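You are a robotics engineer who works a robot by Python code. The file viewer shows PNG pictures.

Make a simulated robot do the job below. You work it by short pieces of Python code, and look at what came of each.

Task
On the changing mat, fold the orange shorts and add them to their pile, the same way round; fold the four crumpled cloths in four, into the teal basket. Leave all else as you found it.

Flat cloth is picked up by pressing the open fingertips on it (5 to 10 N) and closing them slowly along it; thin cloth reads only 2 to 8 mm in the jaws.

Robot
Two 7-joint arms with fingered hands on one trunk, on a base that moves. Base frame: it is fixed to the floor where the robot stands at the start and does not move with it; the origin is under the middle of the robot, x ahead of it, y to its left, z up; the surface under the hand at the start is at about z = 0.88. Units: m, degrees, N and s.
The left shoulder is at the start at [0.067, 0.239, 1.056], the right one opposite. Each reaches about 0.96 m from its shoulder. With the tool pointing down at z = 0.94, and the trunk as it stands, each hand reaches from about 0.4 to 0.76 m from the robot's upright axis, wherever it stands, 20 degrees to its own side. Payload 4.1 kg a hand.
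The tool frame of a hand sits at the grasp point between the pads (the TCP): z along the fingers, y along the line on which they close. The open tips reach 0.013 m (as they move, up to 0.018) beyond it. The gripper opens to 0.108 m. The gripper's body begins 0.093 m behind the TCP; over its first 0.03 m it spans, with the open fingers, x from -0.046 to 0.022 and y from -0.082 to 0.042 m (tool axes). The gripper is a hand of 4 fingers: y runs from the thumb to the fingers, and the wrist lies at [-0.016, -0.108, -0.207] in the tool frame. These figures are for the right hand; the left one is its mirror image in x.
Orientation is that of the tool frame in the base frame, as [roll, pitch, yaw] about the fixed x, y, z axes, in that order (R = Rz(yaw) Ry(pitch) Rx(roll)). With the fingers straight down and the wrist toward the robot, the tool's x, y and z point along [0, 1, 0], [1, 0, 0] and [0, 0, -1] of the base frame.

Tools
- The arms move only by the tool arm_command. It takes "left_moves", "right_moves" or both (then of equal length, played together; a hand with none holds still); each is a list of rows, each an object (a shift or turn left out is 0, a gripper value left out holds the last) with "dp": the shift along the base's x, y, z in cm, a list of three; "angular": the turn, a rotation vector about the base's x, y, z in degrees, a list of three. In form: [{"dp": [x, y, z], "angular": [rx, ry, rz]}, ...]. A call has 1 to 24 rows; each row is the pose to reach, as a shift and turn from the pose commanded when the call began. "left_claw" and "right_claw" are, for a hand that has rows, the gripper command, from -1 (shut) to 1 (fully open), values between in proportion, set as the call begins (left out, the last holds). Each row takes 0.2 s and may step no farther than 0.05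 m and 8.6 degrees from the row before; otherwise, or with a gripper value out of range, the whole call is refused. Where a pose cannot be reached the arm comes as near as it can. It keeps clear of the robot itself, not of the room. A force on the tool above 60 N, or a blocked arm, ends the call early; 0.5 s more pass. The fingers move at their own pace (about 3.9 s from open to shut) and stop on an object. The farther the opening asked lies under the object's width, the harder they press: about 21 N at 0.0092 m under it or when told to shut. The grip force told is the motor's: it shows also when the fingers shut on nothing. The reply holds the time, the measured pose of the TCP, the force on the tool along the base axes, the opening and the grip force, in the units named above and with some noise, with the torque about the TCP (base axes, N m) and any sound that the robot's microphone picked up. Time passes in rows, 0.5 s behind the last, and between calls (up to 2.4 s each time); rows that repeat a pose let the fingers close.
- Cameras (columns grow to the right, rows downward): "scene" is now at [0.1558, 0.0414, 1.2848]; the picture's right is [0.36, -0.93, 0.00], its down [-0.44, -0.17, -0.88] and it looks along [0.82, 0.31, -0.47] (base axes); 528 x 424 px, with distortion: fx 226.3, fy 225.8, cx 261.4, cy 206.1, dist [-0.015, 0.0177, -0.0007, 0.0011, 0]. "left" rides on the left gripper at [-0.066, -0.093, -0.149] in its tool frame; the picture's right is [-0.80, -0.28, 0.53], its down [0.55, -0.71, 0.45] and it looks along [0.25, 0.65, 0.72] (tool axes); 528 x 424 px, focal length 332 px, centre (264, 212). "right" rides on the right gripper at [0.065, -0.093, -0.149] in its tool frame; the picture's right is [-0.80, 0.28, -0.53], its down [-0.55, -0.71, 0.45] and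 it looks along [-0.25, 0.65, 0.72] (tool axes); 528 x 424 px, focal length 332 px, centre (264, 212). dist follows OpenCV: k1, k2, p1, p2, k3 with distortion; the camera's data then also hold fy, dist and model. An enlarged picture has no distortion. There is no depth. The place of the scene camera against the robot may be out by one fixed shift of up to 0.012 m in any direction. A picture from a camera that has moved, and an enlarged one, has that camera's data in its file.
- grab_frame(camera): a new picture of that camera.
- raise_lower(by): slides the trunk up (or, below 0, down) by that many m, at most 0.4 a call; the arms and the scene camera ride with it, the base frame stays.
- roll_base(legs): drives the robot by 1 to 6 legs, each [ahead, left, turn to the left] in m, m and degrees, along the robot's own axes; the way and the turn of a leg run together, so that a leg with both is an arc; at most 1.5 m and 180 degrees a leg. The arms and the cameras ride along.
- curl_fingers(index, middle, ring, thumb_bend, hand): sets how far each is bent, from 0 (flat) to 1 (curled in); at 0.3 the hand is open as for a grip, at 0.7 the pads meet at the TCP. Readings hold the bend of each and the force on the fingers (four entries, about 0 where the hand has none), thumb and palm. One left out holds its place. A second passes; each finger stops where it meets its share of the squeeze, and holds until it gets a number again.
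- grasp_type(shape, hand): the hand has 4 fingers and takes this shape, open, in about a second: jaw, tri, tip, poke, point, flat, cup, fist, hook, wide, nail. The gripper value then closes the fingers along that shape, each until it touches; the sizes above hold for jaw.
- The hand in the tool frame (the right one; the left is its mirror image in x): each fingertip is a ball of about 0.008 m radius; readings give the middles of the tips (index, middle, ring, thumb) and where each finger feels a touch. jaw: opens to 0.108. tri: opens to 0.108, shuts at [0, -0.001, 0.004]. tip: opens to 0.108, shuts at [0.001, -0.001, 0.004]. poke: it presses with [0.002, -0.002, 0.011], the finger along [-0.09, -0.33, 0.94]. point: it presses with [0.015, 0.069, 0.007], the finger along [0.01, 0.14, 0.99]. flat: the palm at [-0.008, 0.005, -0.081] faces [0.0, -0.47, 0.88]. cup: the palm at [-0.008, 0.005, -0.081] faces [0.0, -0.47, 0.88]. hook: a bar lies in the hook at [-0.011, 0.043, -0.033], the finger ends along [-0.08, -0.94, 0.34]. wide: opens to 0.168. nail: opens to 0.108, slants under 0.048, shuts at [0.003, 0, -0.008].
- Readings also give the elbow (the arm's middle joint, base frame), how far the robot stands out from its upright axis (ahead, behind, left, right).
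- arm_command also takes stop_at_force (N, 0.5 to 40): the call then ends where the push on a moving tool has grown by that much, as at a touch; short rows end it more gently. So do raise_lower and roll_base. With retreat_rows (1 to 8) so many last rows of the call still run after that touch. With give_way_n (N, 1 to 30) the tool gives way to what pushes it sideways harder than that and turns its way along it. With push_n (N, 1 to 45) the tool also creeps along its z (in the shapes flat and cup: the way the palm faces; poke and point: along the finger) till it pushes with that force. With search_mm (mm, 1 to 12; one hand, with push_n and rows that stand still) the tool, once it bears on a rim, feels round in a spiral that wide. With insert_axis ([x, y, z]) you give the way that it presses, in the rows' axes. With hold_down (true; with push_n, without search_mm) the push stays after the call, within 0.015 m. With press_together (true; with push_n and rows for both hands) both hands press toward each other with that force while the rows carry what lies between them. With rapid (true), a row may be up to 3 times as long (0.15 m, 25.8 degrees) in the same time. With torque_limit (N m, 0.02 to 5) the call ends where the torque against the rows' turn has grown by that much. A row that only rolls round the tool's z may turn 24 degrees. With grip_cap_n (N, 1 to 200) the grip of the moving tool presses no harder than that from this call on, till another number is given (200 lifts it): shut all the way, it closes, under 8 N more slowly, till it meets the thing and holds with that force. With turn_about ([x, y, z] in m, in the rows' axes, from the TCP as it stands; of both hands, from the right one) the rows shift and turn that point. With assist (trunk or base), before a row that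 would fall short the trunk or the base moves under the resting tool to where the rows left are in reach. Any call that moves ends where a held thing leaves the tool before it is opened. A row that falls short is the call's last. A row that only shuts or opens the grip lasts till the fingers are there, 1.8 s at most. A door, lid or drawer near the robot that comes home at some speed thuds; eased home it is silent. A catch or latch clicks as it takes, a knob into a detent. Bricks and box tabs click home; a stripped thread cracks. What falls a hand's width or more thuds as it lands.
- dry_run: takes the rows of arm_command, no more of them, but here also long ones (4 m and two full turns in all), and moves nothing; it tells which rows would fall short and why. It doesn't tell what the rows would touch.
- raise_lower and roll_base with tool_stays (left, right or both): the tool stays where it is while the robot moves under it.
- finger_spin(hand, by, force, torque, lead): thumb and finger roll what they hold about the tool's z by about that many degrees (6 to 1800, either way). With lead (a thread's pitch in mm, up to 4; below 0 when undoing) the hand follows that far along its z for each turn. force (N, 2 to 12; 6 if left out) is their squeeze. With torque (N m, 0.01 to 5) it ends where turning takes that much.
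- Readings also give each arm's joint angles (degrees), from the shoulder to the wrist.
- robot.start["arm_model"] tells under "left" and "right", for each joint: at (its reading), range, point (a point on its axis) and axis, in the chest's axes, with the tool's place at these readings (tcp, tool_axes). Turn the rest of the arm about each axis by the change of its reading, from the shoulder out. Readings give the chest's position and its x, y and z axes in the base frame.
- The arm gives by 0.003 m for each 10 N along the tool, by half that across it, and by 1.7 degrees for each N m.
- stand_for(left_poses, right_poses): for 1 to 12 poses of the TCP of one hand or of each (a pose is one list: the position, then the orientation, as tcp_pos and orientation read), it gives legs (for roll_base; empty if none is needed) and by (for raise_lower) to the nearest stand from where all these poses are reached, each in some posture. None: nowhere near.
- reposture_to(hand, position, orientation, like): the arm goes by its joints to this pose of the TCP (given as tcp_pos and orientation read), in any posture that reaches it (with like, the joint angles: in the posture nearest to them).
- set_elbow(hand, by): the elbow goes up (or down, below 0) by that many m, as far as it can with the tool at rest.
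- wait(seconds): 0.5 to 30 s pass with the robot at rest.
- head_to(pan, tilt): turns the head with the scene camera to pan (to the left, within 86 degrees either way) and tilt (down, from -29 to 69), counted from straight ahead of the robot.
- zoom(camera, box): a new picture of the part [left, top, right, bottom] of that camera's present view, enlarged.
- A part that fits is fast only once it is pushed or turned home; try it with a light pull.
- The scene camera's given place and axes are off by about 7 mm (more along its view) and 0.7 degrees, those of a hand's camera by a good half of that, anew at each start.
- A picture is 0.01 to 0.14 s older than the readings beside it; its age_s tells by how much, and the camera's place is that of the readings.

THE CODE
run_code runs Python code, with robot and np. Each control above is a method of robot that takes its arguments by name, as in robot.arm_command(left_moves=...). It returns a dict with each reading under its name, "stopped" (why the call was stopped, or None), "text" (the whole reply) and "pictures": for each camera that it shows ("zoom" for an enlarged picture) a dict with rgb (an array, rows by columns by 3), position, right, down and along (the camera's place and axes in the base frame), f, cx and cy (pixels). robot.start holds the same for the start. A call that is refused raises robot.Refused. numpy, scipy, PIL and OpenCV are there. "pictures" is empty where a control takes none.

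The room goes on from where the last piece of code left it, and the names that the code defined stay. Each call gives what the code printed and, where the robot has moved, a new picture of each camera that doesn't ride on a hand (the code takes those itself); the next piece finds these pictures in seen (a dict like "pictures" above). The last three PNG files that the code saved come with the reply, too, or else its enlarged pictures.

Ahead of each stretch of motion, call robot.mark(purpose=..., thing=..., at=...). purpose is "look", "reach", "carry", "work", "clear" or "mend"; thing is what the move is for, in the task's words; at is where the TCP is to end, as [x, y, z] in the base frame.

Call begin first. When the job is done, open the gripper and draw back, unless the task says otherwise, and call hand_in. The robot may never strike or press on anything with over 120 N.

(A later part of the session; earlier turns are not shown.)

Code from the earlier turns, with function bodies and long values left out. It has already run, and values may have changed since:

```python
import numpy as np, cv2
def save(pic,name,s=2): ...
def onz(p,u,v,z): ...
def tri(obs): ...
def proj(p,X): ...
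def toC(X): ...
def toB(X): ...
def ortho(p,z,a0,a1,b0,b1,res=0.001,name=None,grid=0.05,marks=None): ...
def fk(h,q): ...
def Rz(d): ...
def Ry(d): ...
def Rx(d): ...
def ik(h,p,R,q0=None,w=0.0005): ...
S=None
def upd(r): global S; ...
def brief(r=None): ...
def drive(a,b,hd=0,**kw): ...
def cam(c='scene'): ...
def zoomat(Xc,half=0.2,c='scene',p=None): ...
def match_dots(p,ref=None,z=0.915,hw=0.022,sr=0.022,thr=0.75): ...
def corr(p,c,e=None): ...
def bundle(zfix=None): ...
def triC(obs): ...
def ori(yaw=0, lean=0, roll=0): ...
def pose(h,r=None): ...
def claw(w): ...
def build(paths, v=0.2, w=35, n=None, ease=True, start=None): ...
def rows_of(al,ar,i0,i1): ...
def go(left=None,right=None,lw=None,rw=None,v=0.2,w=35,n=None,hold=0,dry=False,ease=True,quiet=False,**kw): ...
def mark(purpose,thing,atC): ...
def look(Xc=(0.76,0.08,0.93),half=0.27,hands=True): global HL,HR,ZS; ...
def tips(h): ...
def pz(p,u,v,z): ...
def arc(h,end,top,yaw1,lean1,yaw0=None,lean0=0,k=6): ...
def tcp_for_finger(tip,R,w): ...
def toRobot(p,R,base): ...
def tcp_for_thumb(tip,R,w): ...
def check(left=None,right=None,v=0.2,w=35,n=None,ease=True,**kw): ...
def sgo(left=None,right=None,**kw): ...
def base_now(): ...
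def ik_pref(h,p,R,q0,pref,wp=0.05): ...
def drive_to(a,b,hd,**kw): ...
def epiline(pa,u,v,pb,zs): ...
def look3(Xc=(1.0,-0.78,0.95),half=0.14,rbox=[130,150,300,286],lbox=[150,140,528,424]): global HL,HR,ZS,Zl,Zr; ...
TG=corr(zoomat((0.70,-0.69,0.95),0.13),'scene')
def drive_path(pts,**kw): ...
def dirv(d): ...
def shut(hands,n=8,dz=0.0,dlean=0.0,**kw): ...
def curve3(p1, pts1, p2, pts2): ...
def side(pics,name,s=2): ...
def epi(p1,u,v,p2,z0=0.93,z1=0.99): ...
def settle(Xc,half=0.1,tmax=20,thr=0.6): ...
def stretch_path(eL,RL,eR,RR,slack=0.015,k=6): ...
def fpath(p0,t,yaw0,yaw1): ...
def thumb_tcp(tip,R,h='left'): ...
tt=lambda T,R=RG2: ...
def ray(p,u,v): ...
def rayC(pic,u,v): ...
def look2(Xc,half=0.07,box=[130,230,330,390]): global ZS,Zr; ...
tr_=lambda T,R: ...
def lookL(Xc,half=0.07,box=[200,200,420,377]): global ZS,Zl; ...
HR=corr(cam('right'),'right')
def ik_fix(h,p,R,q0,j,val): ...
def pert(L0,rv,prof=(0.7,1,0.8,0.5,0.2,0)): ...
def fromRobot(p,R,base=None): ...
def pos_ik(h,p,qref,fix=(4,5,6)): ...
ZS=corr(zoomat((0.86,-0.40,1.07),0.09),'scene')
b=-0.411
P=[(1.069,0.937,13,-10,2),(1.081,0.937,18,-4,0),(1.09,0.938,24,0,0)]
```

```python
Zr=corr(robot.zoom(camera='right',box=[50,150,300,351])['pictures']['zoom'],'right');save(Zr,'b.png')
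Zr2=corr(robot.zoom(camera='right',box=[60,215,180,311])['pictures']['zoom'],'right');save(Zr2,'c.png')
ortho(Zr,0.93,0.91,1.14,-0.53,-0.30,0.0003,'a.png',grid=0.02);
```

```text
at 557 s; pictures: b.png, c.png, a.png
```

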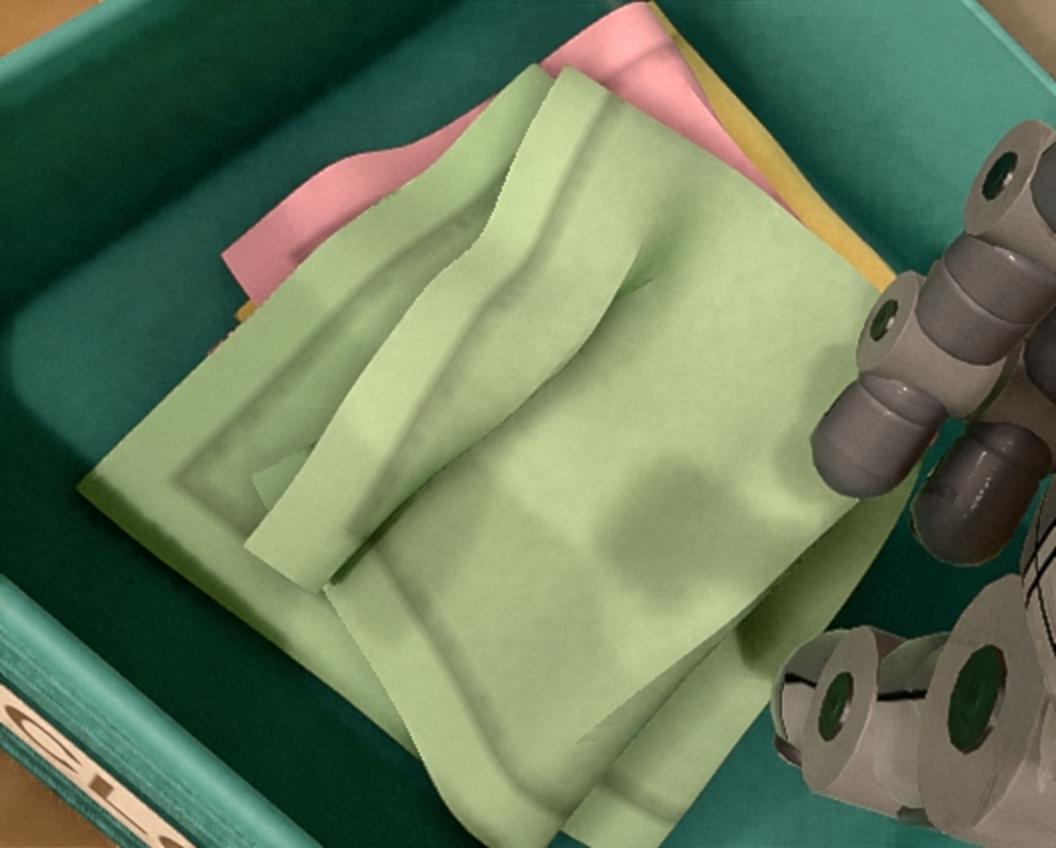

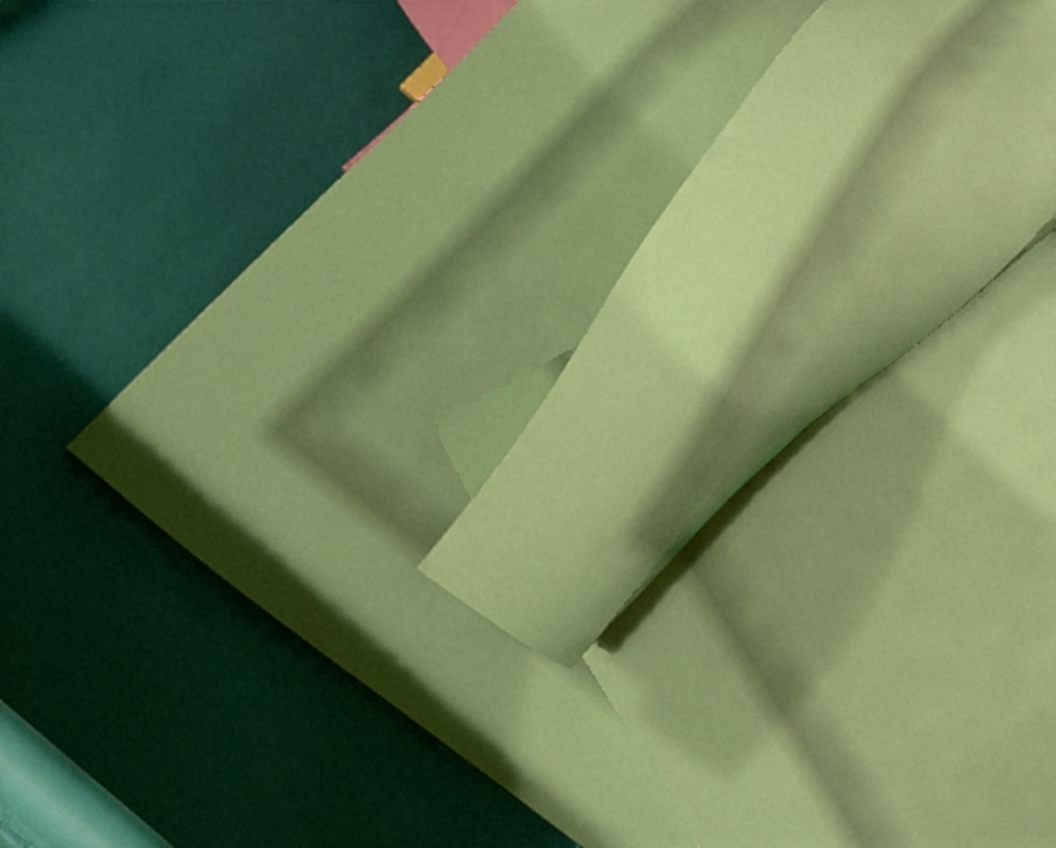

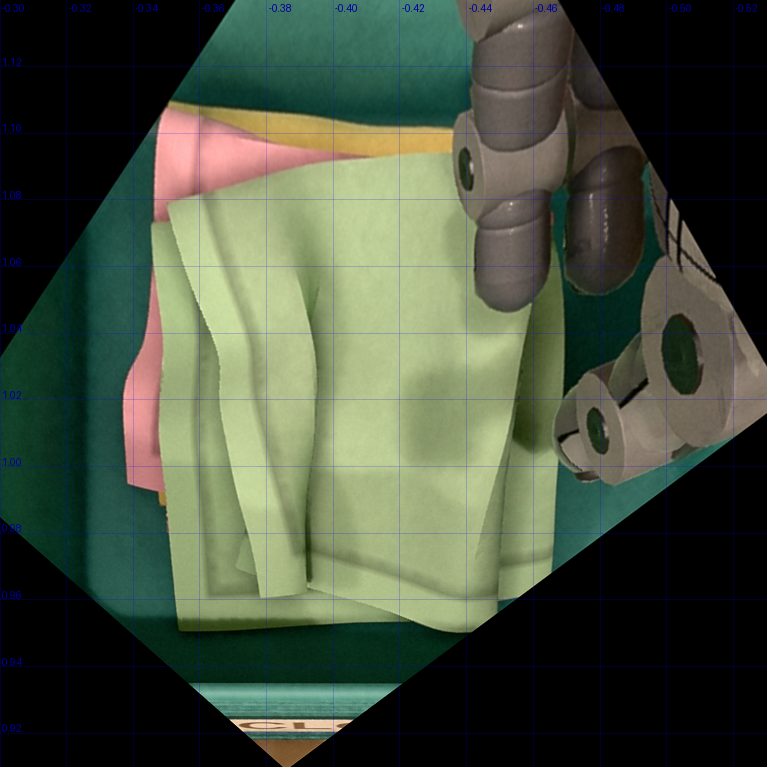

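```python
print('top edge');E1=curve3(ZS,[(340,317),(365,355),(387,387),(420,450),(440,480),(457,508)],Zr,[(566,66),(525,140),(480,240),(420,295),(370,365),(330,420),(290,480),(245,545)])
print('2nd edge');E2=curve3(ZS,[(323,333),(332,400),(340,460),(345,505)],Zr,[(535,65),(490,115),(410,180),(330,240),(240,325),(78,487)])
print('ridge');curve3(ZS,[(492,385),(498,440),(497,500)],Zr,[(640,255),(600,320),(540,385),(450,460),(380,530)]);
print('right edge');curve3(ZS,[(688,300),(688,400),(683,500)],Zr,[(920,450),(860,500),(760,590),(660,675),(580,740)]);
print('near-left', pz(Zr,245,545,0.925),pz(Zr,245,545,0.935),pz(Zr,78,487,0.91),pz(Zr,78,487,0.92))
```

```text
top edge
(340, 317) [566.  66.] (array([ 1.083 , -0.3492,  0.9243]), array([0.0002, 0.0002]))
(365, 355) [530. 132.] (array([ 1.0642, -0.3552,  0.9229]), array([0.0001, 0.0001]))
(387, 387) [500. 195.] (array([ 1.0491, -0.3609,  0.921 ]), array([0.0001, 0.0001]))
(420, 450) [410. 310.] (array([ 1.0158, -0.3665,  0.9215]), array([0., 0.]))
(440, 480) [362. 375.] (array([ 0.9989, -0.37  ,  0.9229]), array([0.0001, 0.0001]))
(457, 508) [317. 439.] (array([ 0.9844, -0.373 ,  0.9234]), array([0., 0.]))
2nd edge
(323, 333) [535.  65.] (array([ 1.0811, -0.3439,  0.9191]), array([0.0001, 0.0001]))
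(332, 400) [450. 148.] (array([ 1.0554, -0.3449,  0.9104]), array([0., 0.]))
(340, 460) [348. 227.] (array([ 1.027 , -0.3441,  0.9076]), array([0., 0.]))
(345, 505) [279. 288.] (array([ 1.0097, -0.3442,  0.9026]), array([0., 0.]))
ridge
(492, 385) [605. 312.] (array([ 1.0411, -0.3936,  0.9284]), array([0., 0.]))
(498, 440) [538. 387.] (array([ 1.0232, -0.3945,  0.9196]), array([0., 0.]))
(497, 500) [447. 463.] (array([ 1.0024, -0.3922,  0.9114]), array([0., 0.]))
right edge
(688, 300) [920. 450.] (array([ 1.053 , -0.4567,  0.9538]), array([0.0015, 0.0015]))
(688, 400) [794. 559.] (array([ 1.0252, -0.4544,  0.935 ]), array([0., 0.]))
(683, 500) [631. 698.] (array([ 0.9865, -0.4469,  0.9252]), array([0., 0.]))
near-left [ 0.9624 -0.3781  0.925 ] [ 0.9595 -0.3788  0.935 ] [ 0.9561 -0.3507  0.91  ] [ 0.9536 -0.3524  0.92  ]
at 557 s; pictures: none, as the robot has not moved
```

```python
ft=np.array(S['right_fingertips'])
def tcp_idx(I,R): return np.array(I)-R@ft[0]
Ra=ori(-6,4,-12);Rb=ori(-22,4,-12)
pa=tcp_idx([1.016,-0.379,0.9245],Ra);pb=tcp_idx([1.018,-0.353,0.923],Rb)
print((pa+ft@Ra.T).round(4),(pb+ft@Rb.T).round(4))
mark('mend','green cloth: smooth the pleat',pb)
sgo(right=[(pa+[-0.003,-0.012,0.045],ori(0,2,-8)),(pa+[0,-0.001,0.012],Ra),(pa,Ra)],v=0.07)
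look((1.02,-0.41,0.93),0.13)
```

```text
[[ 1.016  -0.379   0.9245]
 [ 1.0141 -0.3989  0.9283]
 [ 1.0124 -0.4149  0.9359]
 [ 0.9808 -0.3854  0.9245]] [[ 1.018  -0.353   0.923 ]
 [ 1.0107 -0.3716  0.9268]
 [ 1.0047 -0.3865  0.9344]
 [ 0.9824 -0.3494  0.923 ]]
DRY 10 rows: right hand would fall short: row 4, 5, 6, 7, 8, 9, 10 (row 4: joint 3, 7 at its end (1 is at the shoulder); short by 0.007 m and 2.0 degrees; another posture of the arm reaches the last pose; with assist the robot looks for a place from which the rows are in reach)
Traceback (most recent call last):
  File "code233", line 7, in <module>
    sgo(right=[(pa+[-0.003,-0.012,0.045],ori(0,2,-8)),(pa+[0,-0.001,0.012],Ra),(pa,Ra)],v=0.07)
    ~~~^^^^^^^^^^^^^^^^^^^^^^^^^^^^^^^^^^^^^^^^^^^^^^^^^^^^^^^^^^^^^^^^^^^^^^^^^^^^^^^^^^^^^^^^
  File "code43", line 11, in sgo
    if not check(left,right,**kw): raise RuntimeError('not in reach')
                                   ^^^^^^^^^^^^^^^^^^^^^^^^^^^^^^^^^^
RuntimeError: not in reach
at 557 s; pictures: scene
```

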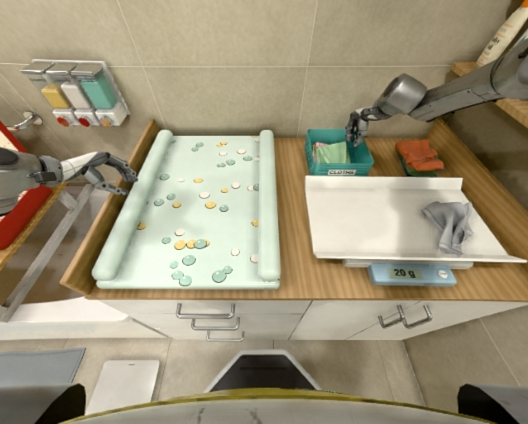

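```python
for le1,le,ro in [(14,8,-8),(20,8,-8),(20,10,-5),(25,10,-8),(14,12,0),(20,12,-10)]:
    Ra=ori(-6,le,ro);Rb=ori(-20,le,ro)
    pa=tcp_idx([1.016,-0.379,0.926],Ra);pb=tcp_idx([1.018,-0.353,0.925],Rb)
    P=[(np.array([1.0,-0.425,1.0]),ori(8,le1,0)),(pa+[0,-0.008,0.035],ori(0,(le+le1)/2,ro/2)),(pa+[0,-0.001,0.012],Ra),(pa,Ra),(pb,Rb),(pb+[0,0.003,0.05],Rb)]
    print(le1,le,ro,check(None,P,v=0.07))
```

```text
14 8 -8 True
20 8 -8 True
20 10 -5 True
25 10 -8 True
14 12 0 True
20 12 -10 True
at 557 s; pictures: scene
```

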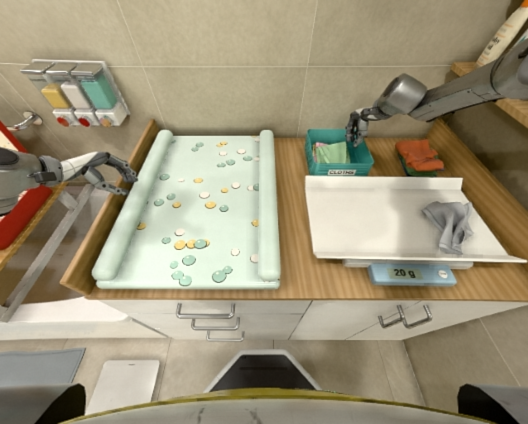

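```python
le1,le,ro=15,8,-8
Ra=ori(-7,le,ro);Rb=ori(-21,le,ro)
pa=tcp_idx([1.02,-0.378,0.926],Ra);pb=tcp_idx([1.021,-0.353,0.925],Rb)
print((pa+ft@Ra.T).round(4),(pb+ft@Rb.T).round(4))
P=[(np.array([1.0,-0.425,1.0]),ori(8,le1,0)),(pa+[0,-0.008,0.035],ori(0,(le+le1)/2,ro/2)),(pa+[0,-0.001,0.012],Ra),(pa,Ra)]
mark('mend','green cloth: smooth the pleat',pb)
sgo(right=P,v=0.07)
sgo(right=[(pb,Rb)],n=7)
look((1.02,-0.41,0.93),0.13)
```

```text
[[ 1.02   -0.378   0.926 ]
 [ 1.0176 -0.398   0.9284]
 [ 1.0153 -0.4144  0.9349]
 [ 0.9848 -0.3839  0.9229]] [[ 1.021  -0.353   0.925 ]
 [ 1.0138 -0.3719  0.9274]
 [ 1.0076 -0.3872  0.9339]
 [ 0.9854 -0.3502  0.9219]]
L C=[0.735  0.2543 1.0597] rpy=[-25.2 -10.1 -11.7] F=[-0.7  1.5 -0.7] w=0.0244 g=0.1 ff=[0.0, 0.1, 0.1, 0.0, 0.1, 0.1] q=[ 33  92 -64 103 -28  14 138]
R C=[ 1.0026 -0.3854  0.928 ] rpy=[-8.2 -7.9 -6.6] F=[-0.8  0.8  1.4] w=0.0181 g=0.1 ff=[0.0, 0.1, 0.0, 0.1, 0.1, 0.1] q=[  87   34 -137   68   38  -29  115]
base C=[ 0.1619 -0.1272] hd=0.3 chest z=1.333 out=[0.9, 0.29, 0.68, 0.41] t=559.9
L C=[0.7351 0.2548 1.0595] rpy=[-25.2 -10.1 -11.7] F=[-0.9  0.8 -0.8] w=0.0244 g=0.2 ff=[0.0, 0.0, 0.1, 0.1, 0.0, 0.0] q=[ 33  92 -64 103 -28  14 138]
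R C=[ 1.002  -0.3546  0.9272] rpy=[ -7.8  -8.2 -21.3] F=[-2.2 -0.1  1.7] w=0.0181 g=0.1 ff=[0.1, 0.0, 0.0, 0.0, 0.0, 0.0] q=[  83   30 -124   65   49  -48  110]
base C=[ 0.1619 -0.1271] hd=0.3 chest z=1.334 out=[0.89, 0.29, 0.68, 0.39] t=561.7
at 562 s; pictures: scene, a.png, b.png, c.png
```

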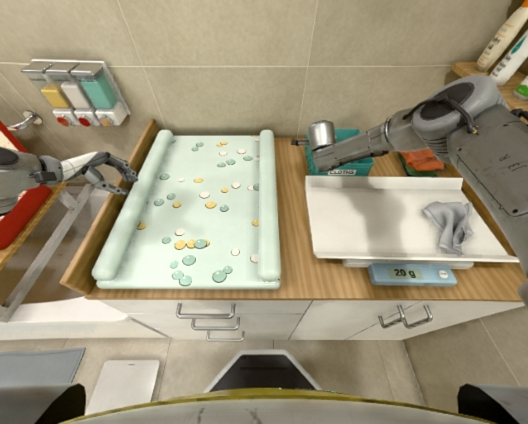

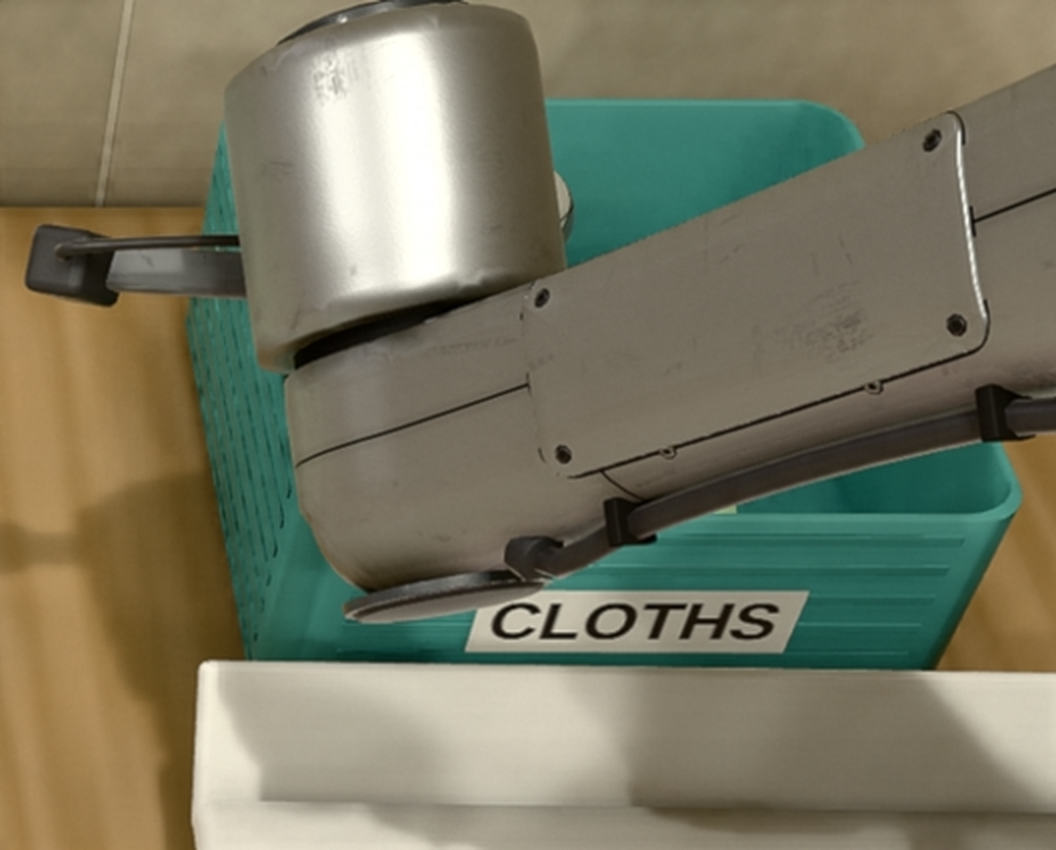

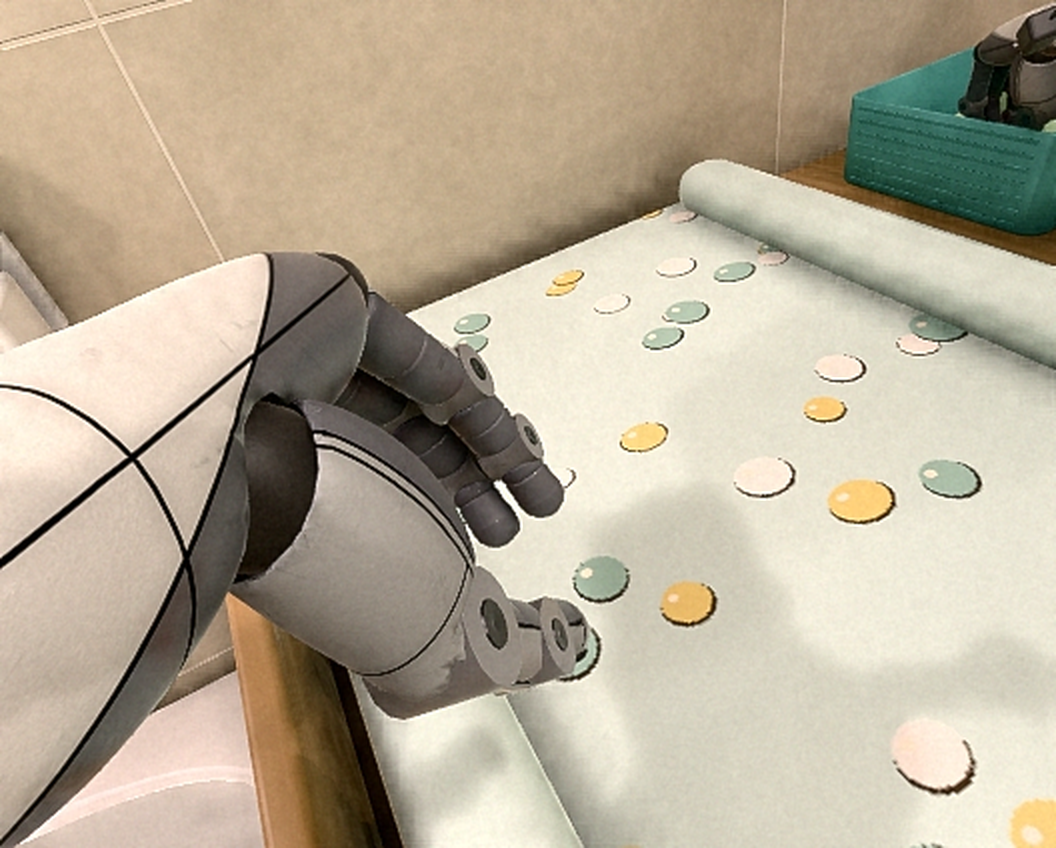

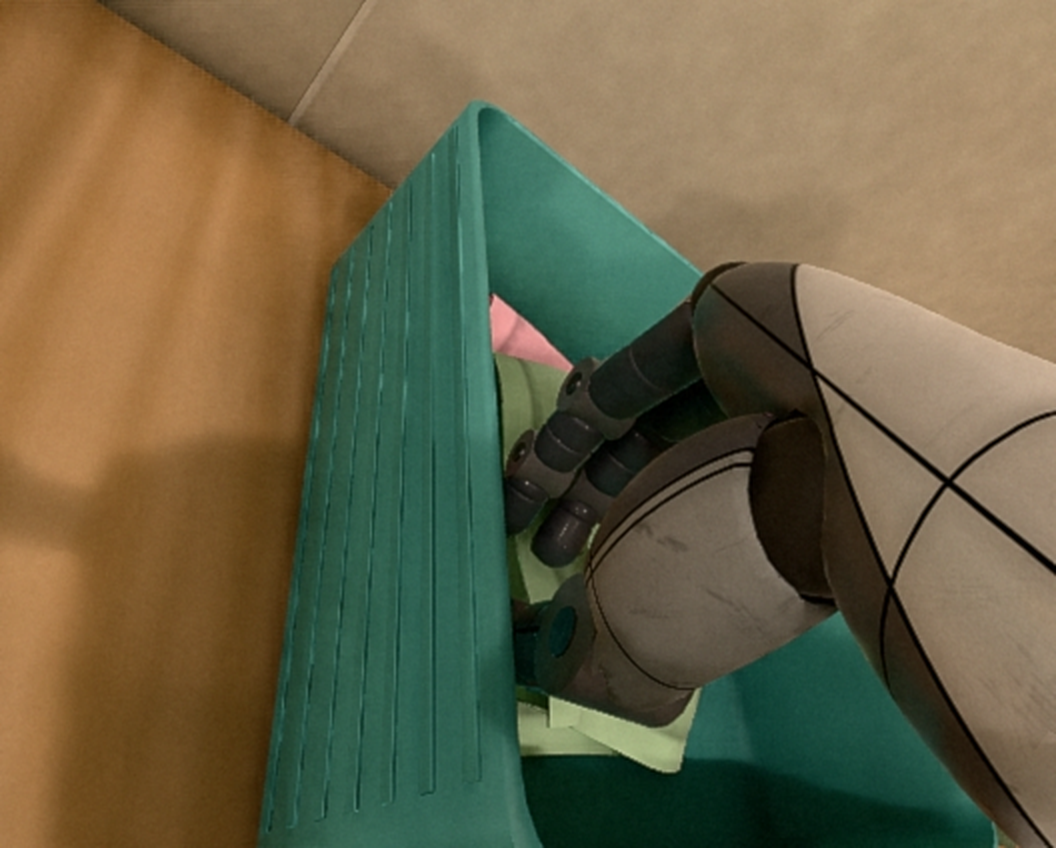

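```python
print(pz(HR,550,726,0.925))
p,R=pose('right')
sgo(right=[(p+[0,-0.002,0.02],R),(np.array([1.0,-0.40,0.975]),ori(0,8,-3))],v=0.08)
look((1.02,-0.41,0.93),0.13)
Zr=corr(robot.zoom(camera='right',box=[80,200,330,401])['pictures']['zoom'],'right');save(Zr,'b.png')
```

```text
[ 0.9621 -0.3631  0.925 ]
L C=[0.7352 0.2545 1.0598] rpy=[-25.2 -10.1 -11.7] F=[-0.4  0.9 -0.7] w=0.0244 g=0.1 ff=[0.0, 0.0, 0.0, 0.0, 0.1, 0.1] q=[ 33  92 -64 103 -28  14 137]
R C=[ 1.0004 -0.4009  0.9751] rpy=[-3.  -7.8 -0.1] F=[-1.5  0.6  0.8] w=0.0181 g=0.1 ff=[0.0, 0.0, 0.0, 0.0, 0.1, 0.0] q=[  84   46 -123   74   34  -25  102]
base C=[ 0.1619 -0.1271] hd=0.3 chest z=1.334 out=[0.89, 0.29, 0.68, 0.48] t=564.1
at 564 s; pictures: scene, a.png, c.png, b.png
```

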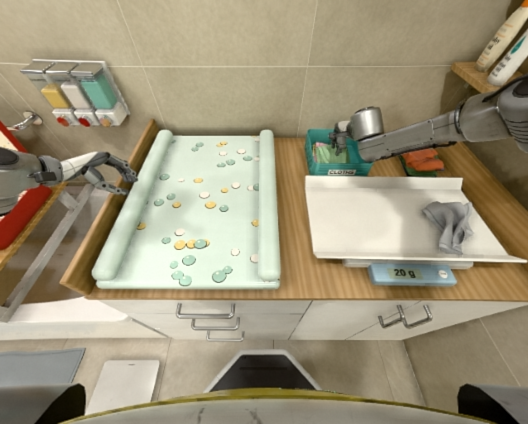

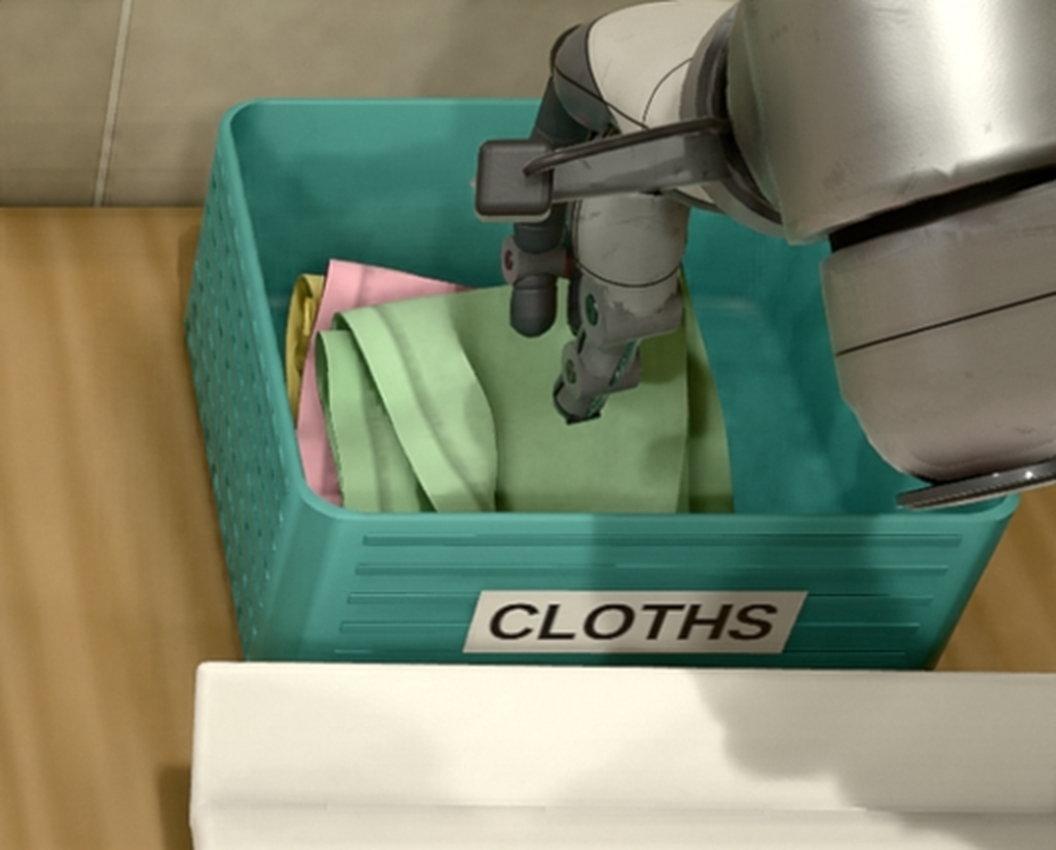

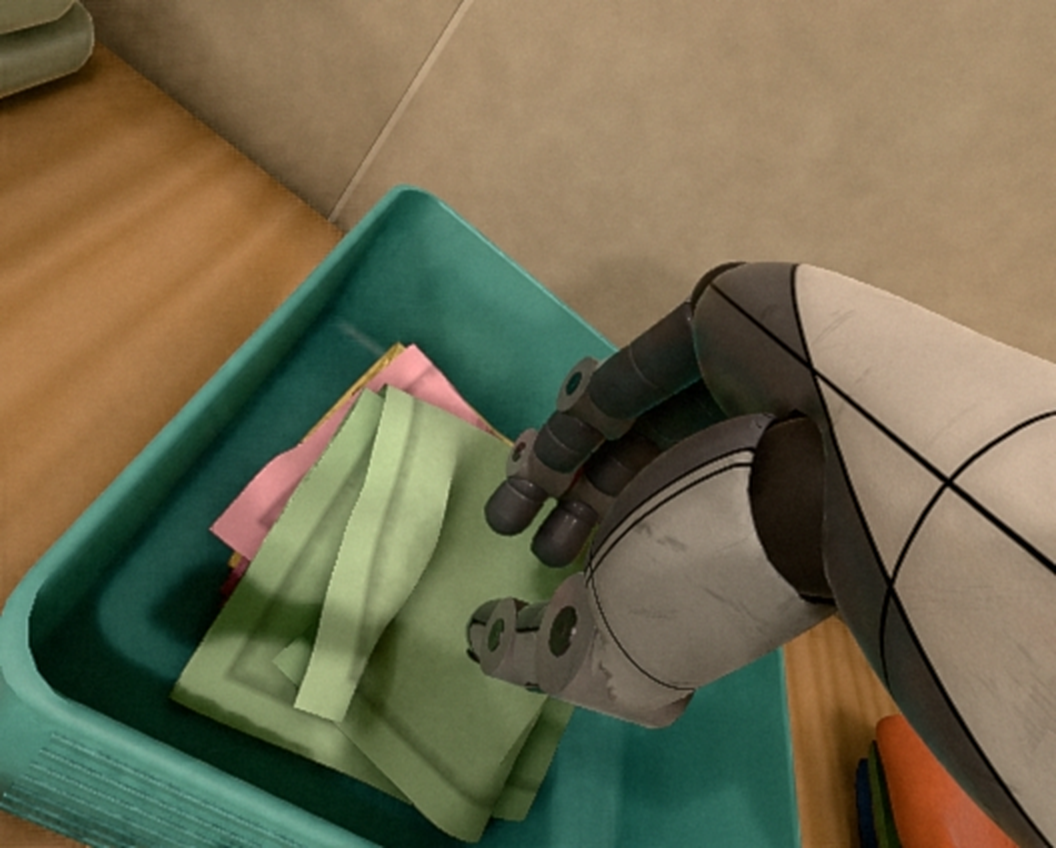

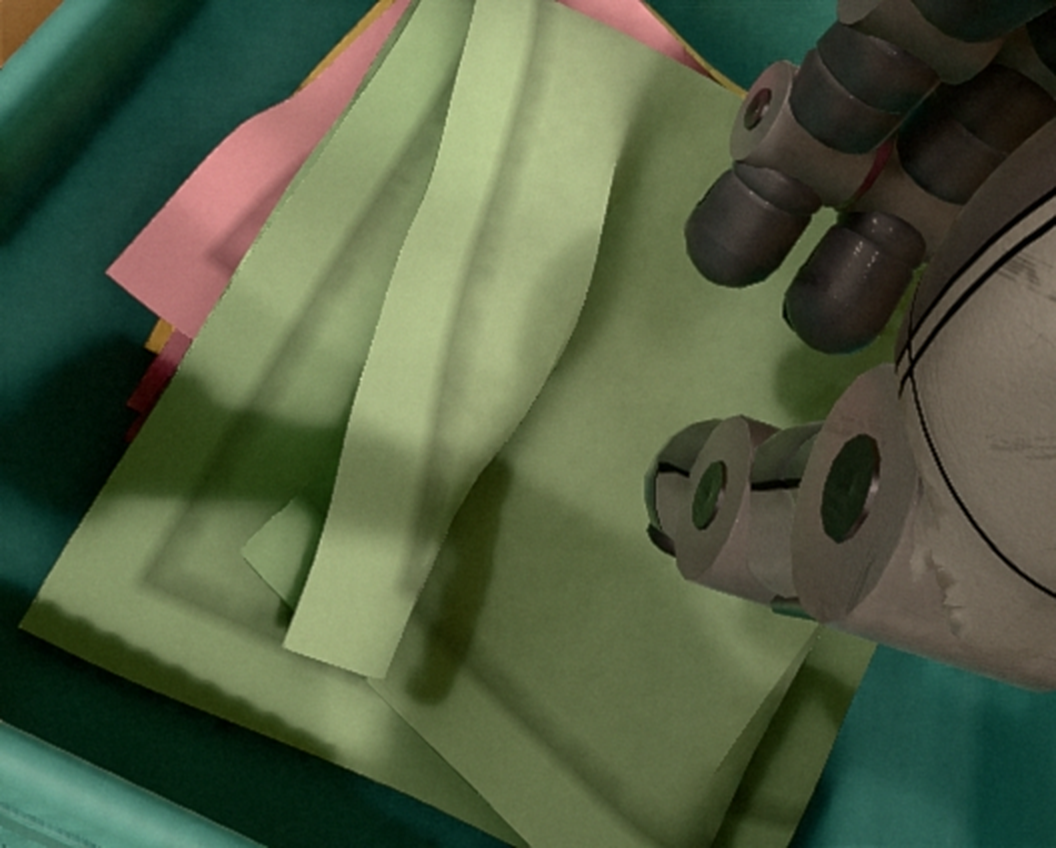

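```python
print('2nd corner',triC([(Zr,20,627),(Zr2,66,448)]))
print('2nd hem corner',triC([(Zr,145,580),(Zr2,272,430)]))
print('lower fold',triC([(Zr,243,552),(Zr2,440,425)]))
print('edge');curve3(ZS,[(365,355),(395,430),(420,480),(436,510)],Zr,[(475,0),(440,140),(400,260),(365,390),(335,500),(310,570),(284,648)]);
print('ridge');curve3(ZS,[(492,410),(497,460),(493,505)],Zr,[(617,160),(590,290),(550,375),(490,470),(445,535),(410,620)]);
for z in (0.915,0.925): print(pz(Zr,284,648,z),pz(Zr,385,680,z),pz(Zr,470,660,z))
```

```text
2nd corner (array([ 0.9607, -0.3469,  0.8886]), array([0.0002, 0.0002]))
2nd hem corner (array([ 0.9721, -0.3579,  0.8925]), array([0.0001, 0.0001]))
lower fold (array([ 0.981 , -0.3679,  0.8956]), array([0.0003, 0.0003]))
edge
(365, 355) [461.  56.] (array([ 1.0619, -0.3548,  0.9246]), array([0.0001, 0.0001]))
(395, 430) [414. 217.] (array([ 1.0352, -0.3632,  0.9138]), array([0., 0.]))
(420, 480) [377. 347.] (array([ 1.0115, -0.3681,  0.9121]), array([0., 0.]))
(436, 510) [353. 435.] (array([ 0.9967, -0.3711,  0.9119]), array([0., 0.]))
ridge
(492, 410) [590. 288.] (array([ 1.0384, -0.3954,  0.92  ]), array([0., 0.]))
(497, 460) [564. 346.] (array([ 1.0447, -0.4047,  0.8929]), array([0., 0.]))
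(493, 505) [578. 314.] (array([ 1.1134, -0.4348,  0.8128]), array([0., 0.]))
[ 0.9638 -0.375   0.915 ] [ 0.9662 -0.3899  0.915 ] [ 0.9741 -0.4007  0.915 ]
[ 0.9599 -0.3725  0.925 ] [ 0.9622 -0.3866  0.925 ] [ 0.9697 -0.3968  0.925 ]
at 564 s; pictures: none, as the robot has not moved
```

```python
def tcp_th(T,R): return np.array(T)-R@ft[3]
Ra=ori(-6,12,-8);Rb=ori(-16,12,-8)
pa=tcp_th([0.994,-0.384,0.9085],Ra);pb=tcp_th([0.995,-0.347,0.9075],Rb)
print((pa+ft@Ra.T).round(4),(pb+ft@Rb.T).round(4))
mark('mend','green cloth: smooth the pleat',pb)
P=[(pa+[0,-0.002,0.02],Ra),(pa,Ra)]
sgo(right=P,v=0.06)
sgo(right=[(pb,Rb)],n=8)
HR=corr(cam('right'),'right');save(HR,'a.png')
```

```text
[[ 1.0288 -0.3774  0.9139]
 [ 1.0266 -0.3975  0.9163]
 [ 1.0241 -0.4139  0.9228]
 [ 0.994  -0.384   0.9085]] [[ 1.0304 -0.3466  0.9129]
 [ 1.0247 -0.3659  0.9153]
 [ 1.0195 -0.3817  0.9218]
 [ 0.995  -0.347   0.9075]]
L C=[0.7349 0.2546 1.0598] rpy=[-25.2 -10.1 -11.7] F=[-0.8  1.  -0.2] w=0.0244 g=0.0 ff=[0.1, 0.1, 0.0, 0.0, 0.0, 0.0] q=[ 33  92 -64 103 -28  14 138]
R C=[ 1.0105 -0.3848  0.916 ] rpy=[ -8.1 -12.2  -6.1] F=[-1.7  1.2  2.8] w=0.0181 g=0.0 ff=[0.1, 0.0, 0.0, 0.0, 0.1, 0.0] q=[  78   37 -121   65   28  -36  109]
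base C=[ 0.1619 -0.1271] hd=0.3 chest z=1.334 out=[0.9, 0.29, 0.68, 0.44] t=566.1
L C=[0.735  0.2545 1.0598] rpy=[-25.2 -10.1 -11.7] F=[-1.   1.2 -0.5] w=0.0244 g=0.0 ff=[0.1, 0.0, 0.1, 0.1, 0.0, 0.0] q=[ 33  92 -64 103 -28  14 138]
R C=[ 1.0118 -0.3508  0.9143] rpy=[ -8.1 -11.8 -15.5] F=[-1.   0.8  2. ] w=0.0157 g=1.3 ff=[0.0, 0.0, 0.1, 0.1, 0.0, 0.0] q=[  78   31 -119   62   38  -46  109]
base C=[ 0.1619 -0.1271] hd=0.3 chest z=1.334 out=[0.9, 0.29, 0.68, 0.4] t=568.2
at 568 s; pictures: scene, a.png
```

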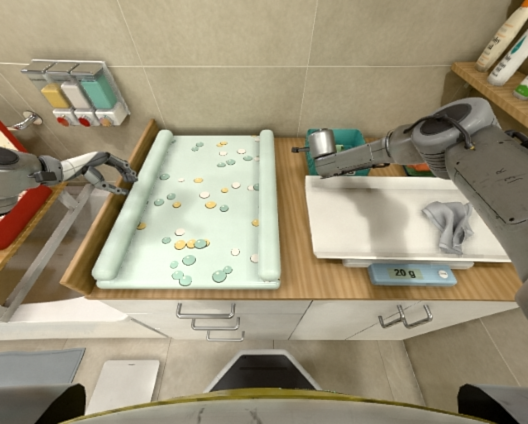

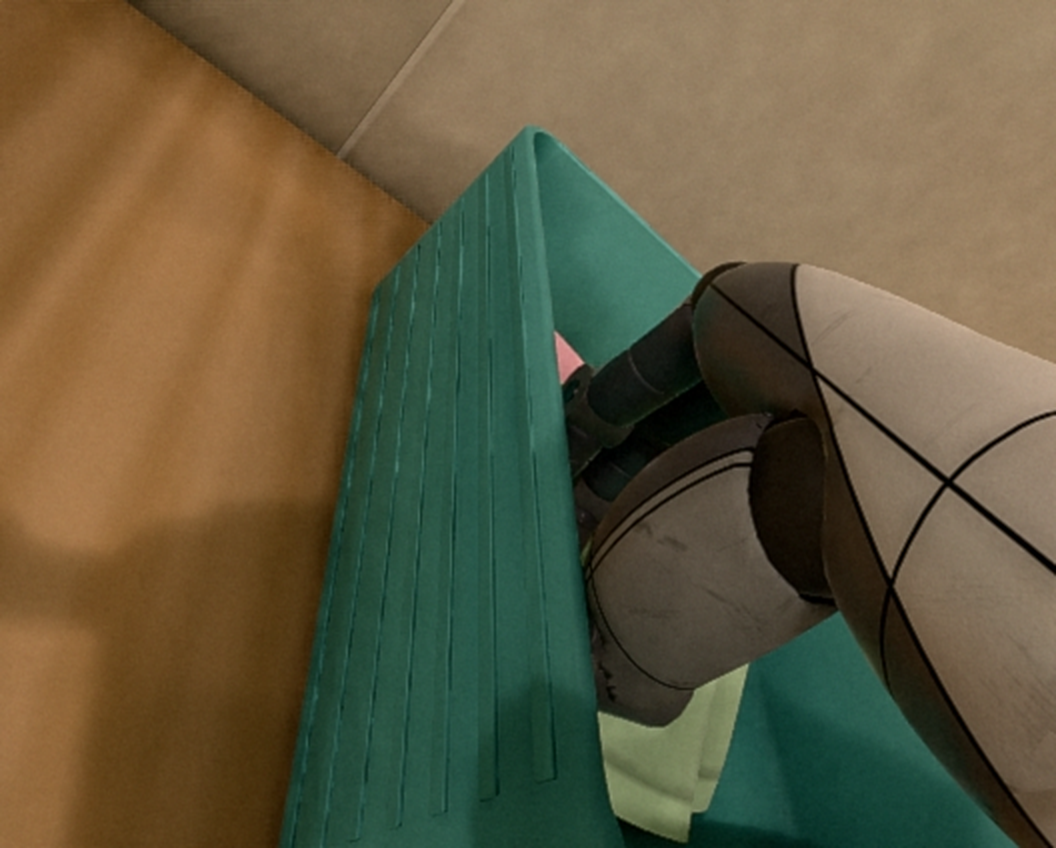

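```python
p,R=pose('right')
mark('clear','green cloth',(0.97,-0.45,1.06))
sgo(right=[(p+[0.004,-0.001,0.02],R),(np.array([1.008,-0.385,0.99]),ori(-6,10,-4)),(np.array([0.97,-0.45,1.055]),ori(6,6,0))],v=0.1)
look((1.02,-0.41,0.93),0.13)
Zr=corr(robot.zoom(camera='right',box=[60,220,300,413])['pictures']['zoom'],'right');save(Zr,'b.png')
```

```text
L C=[0.7351 0.2543 1.0598] rpy=[-25.2 -10.1 -11.7] F=[-0.9  1.5 -0.3] w=0.0244 g=0.0 ff=[0.0, 0.1, 0.0, 0.1, 0.0, 0.1] q=[ 33  92 -64 103 -28  14 138]
R C=[ 0.9708 -0.4502  1.0552] rpy=[-0.1 -6.3  5.9] F=[-2.2 -0.   1.1] w=0.0176 g=0.0 ff=[0.0, 0.0, 0.1, 0.1, 0.0, 0.1] q=[  93   58 -126   84   44  -17   88]
base C=[ 0.1619 -0.1271] hd=0.3 chest z=1.333 out=[0.87, 0.29, 0.68, 0.54] t=571.0
at 571 s; pictures: scene, a.png, c.png, b.png
```

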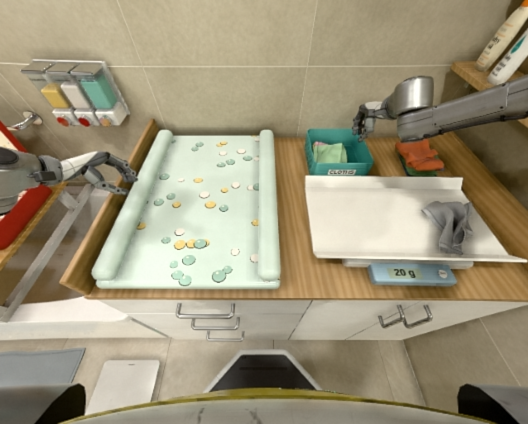

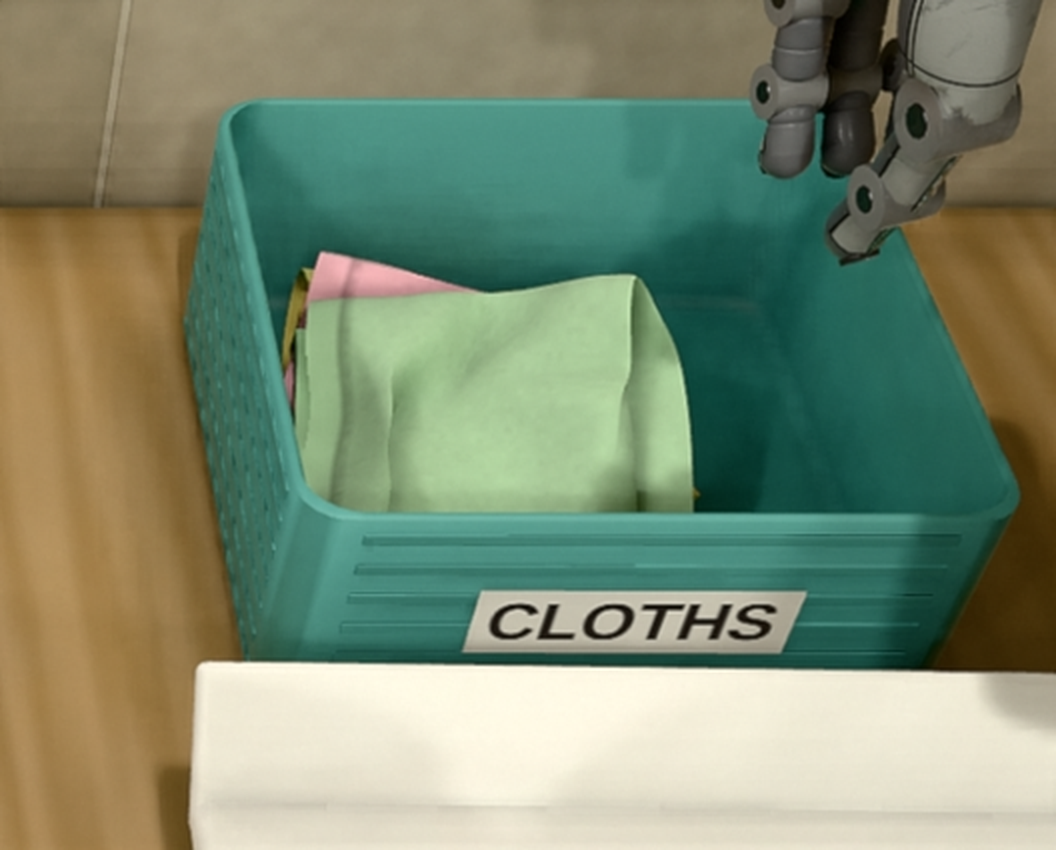

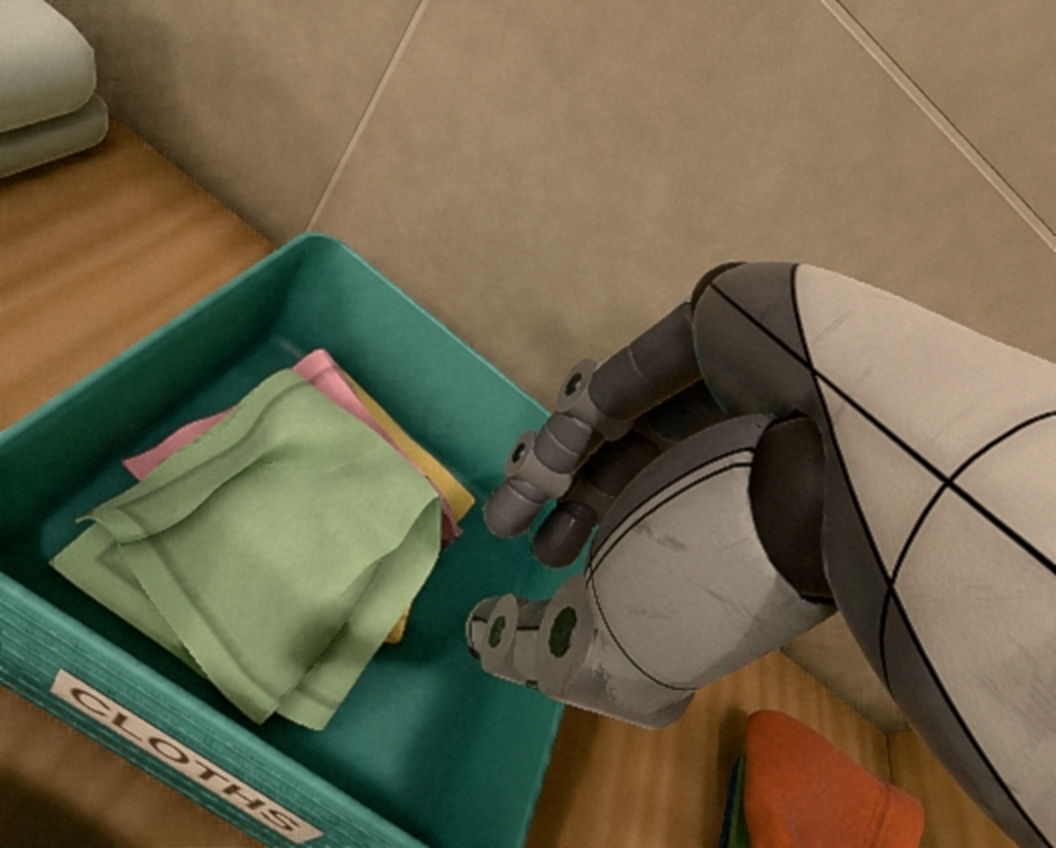

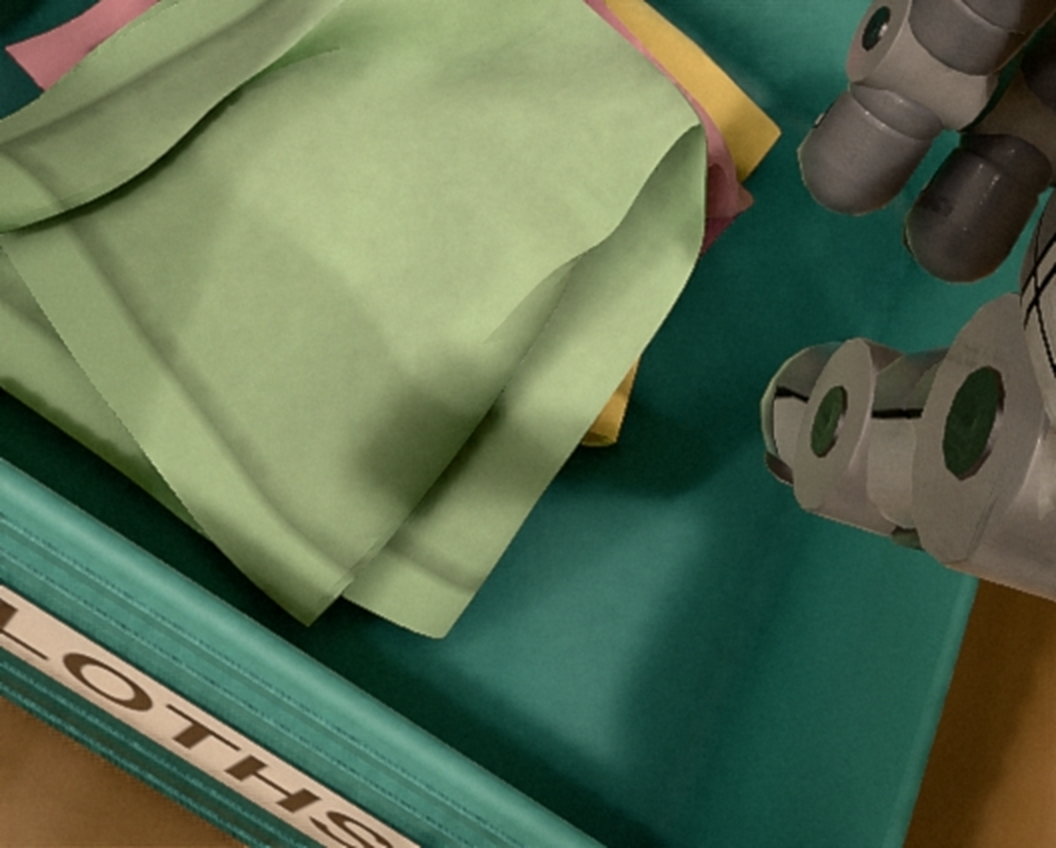

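```python
GG=corr(zoomat((0.645,-0.69,0.96),0.05),'scene');save(GG,'a.png');save(TG,'b.png')
```

```text
at 571 s; pictures: a.png, b.png
```

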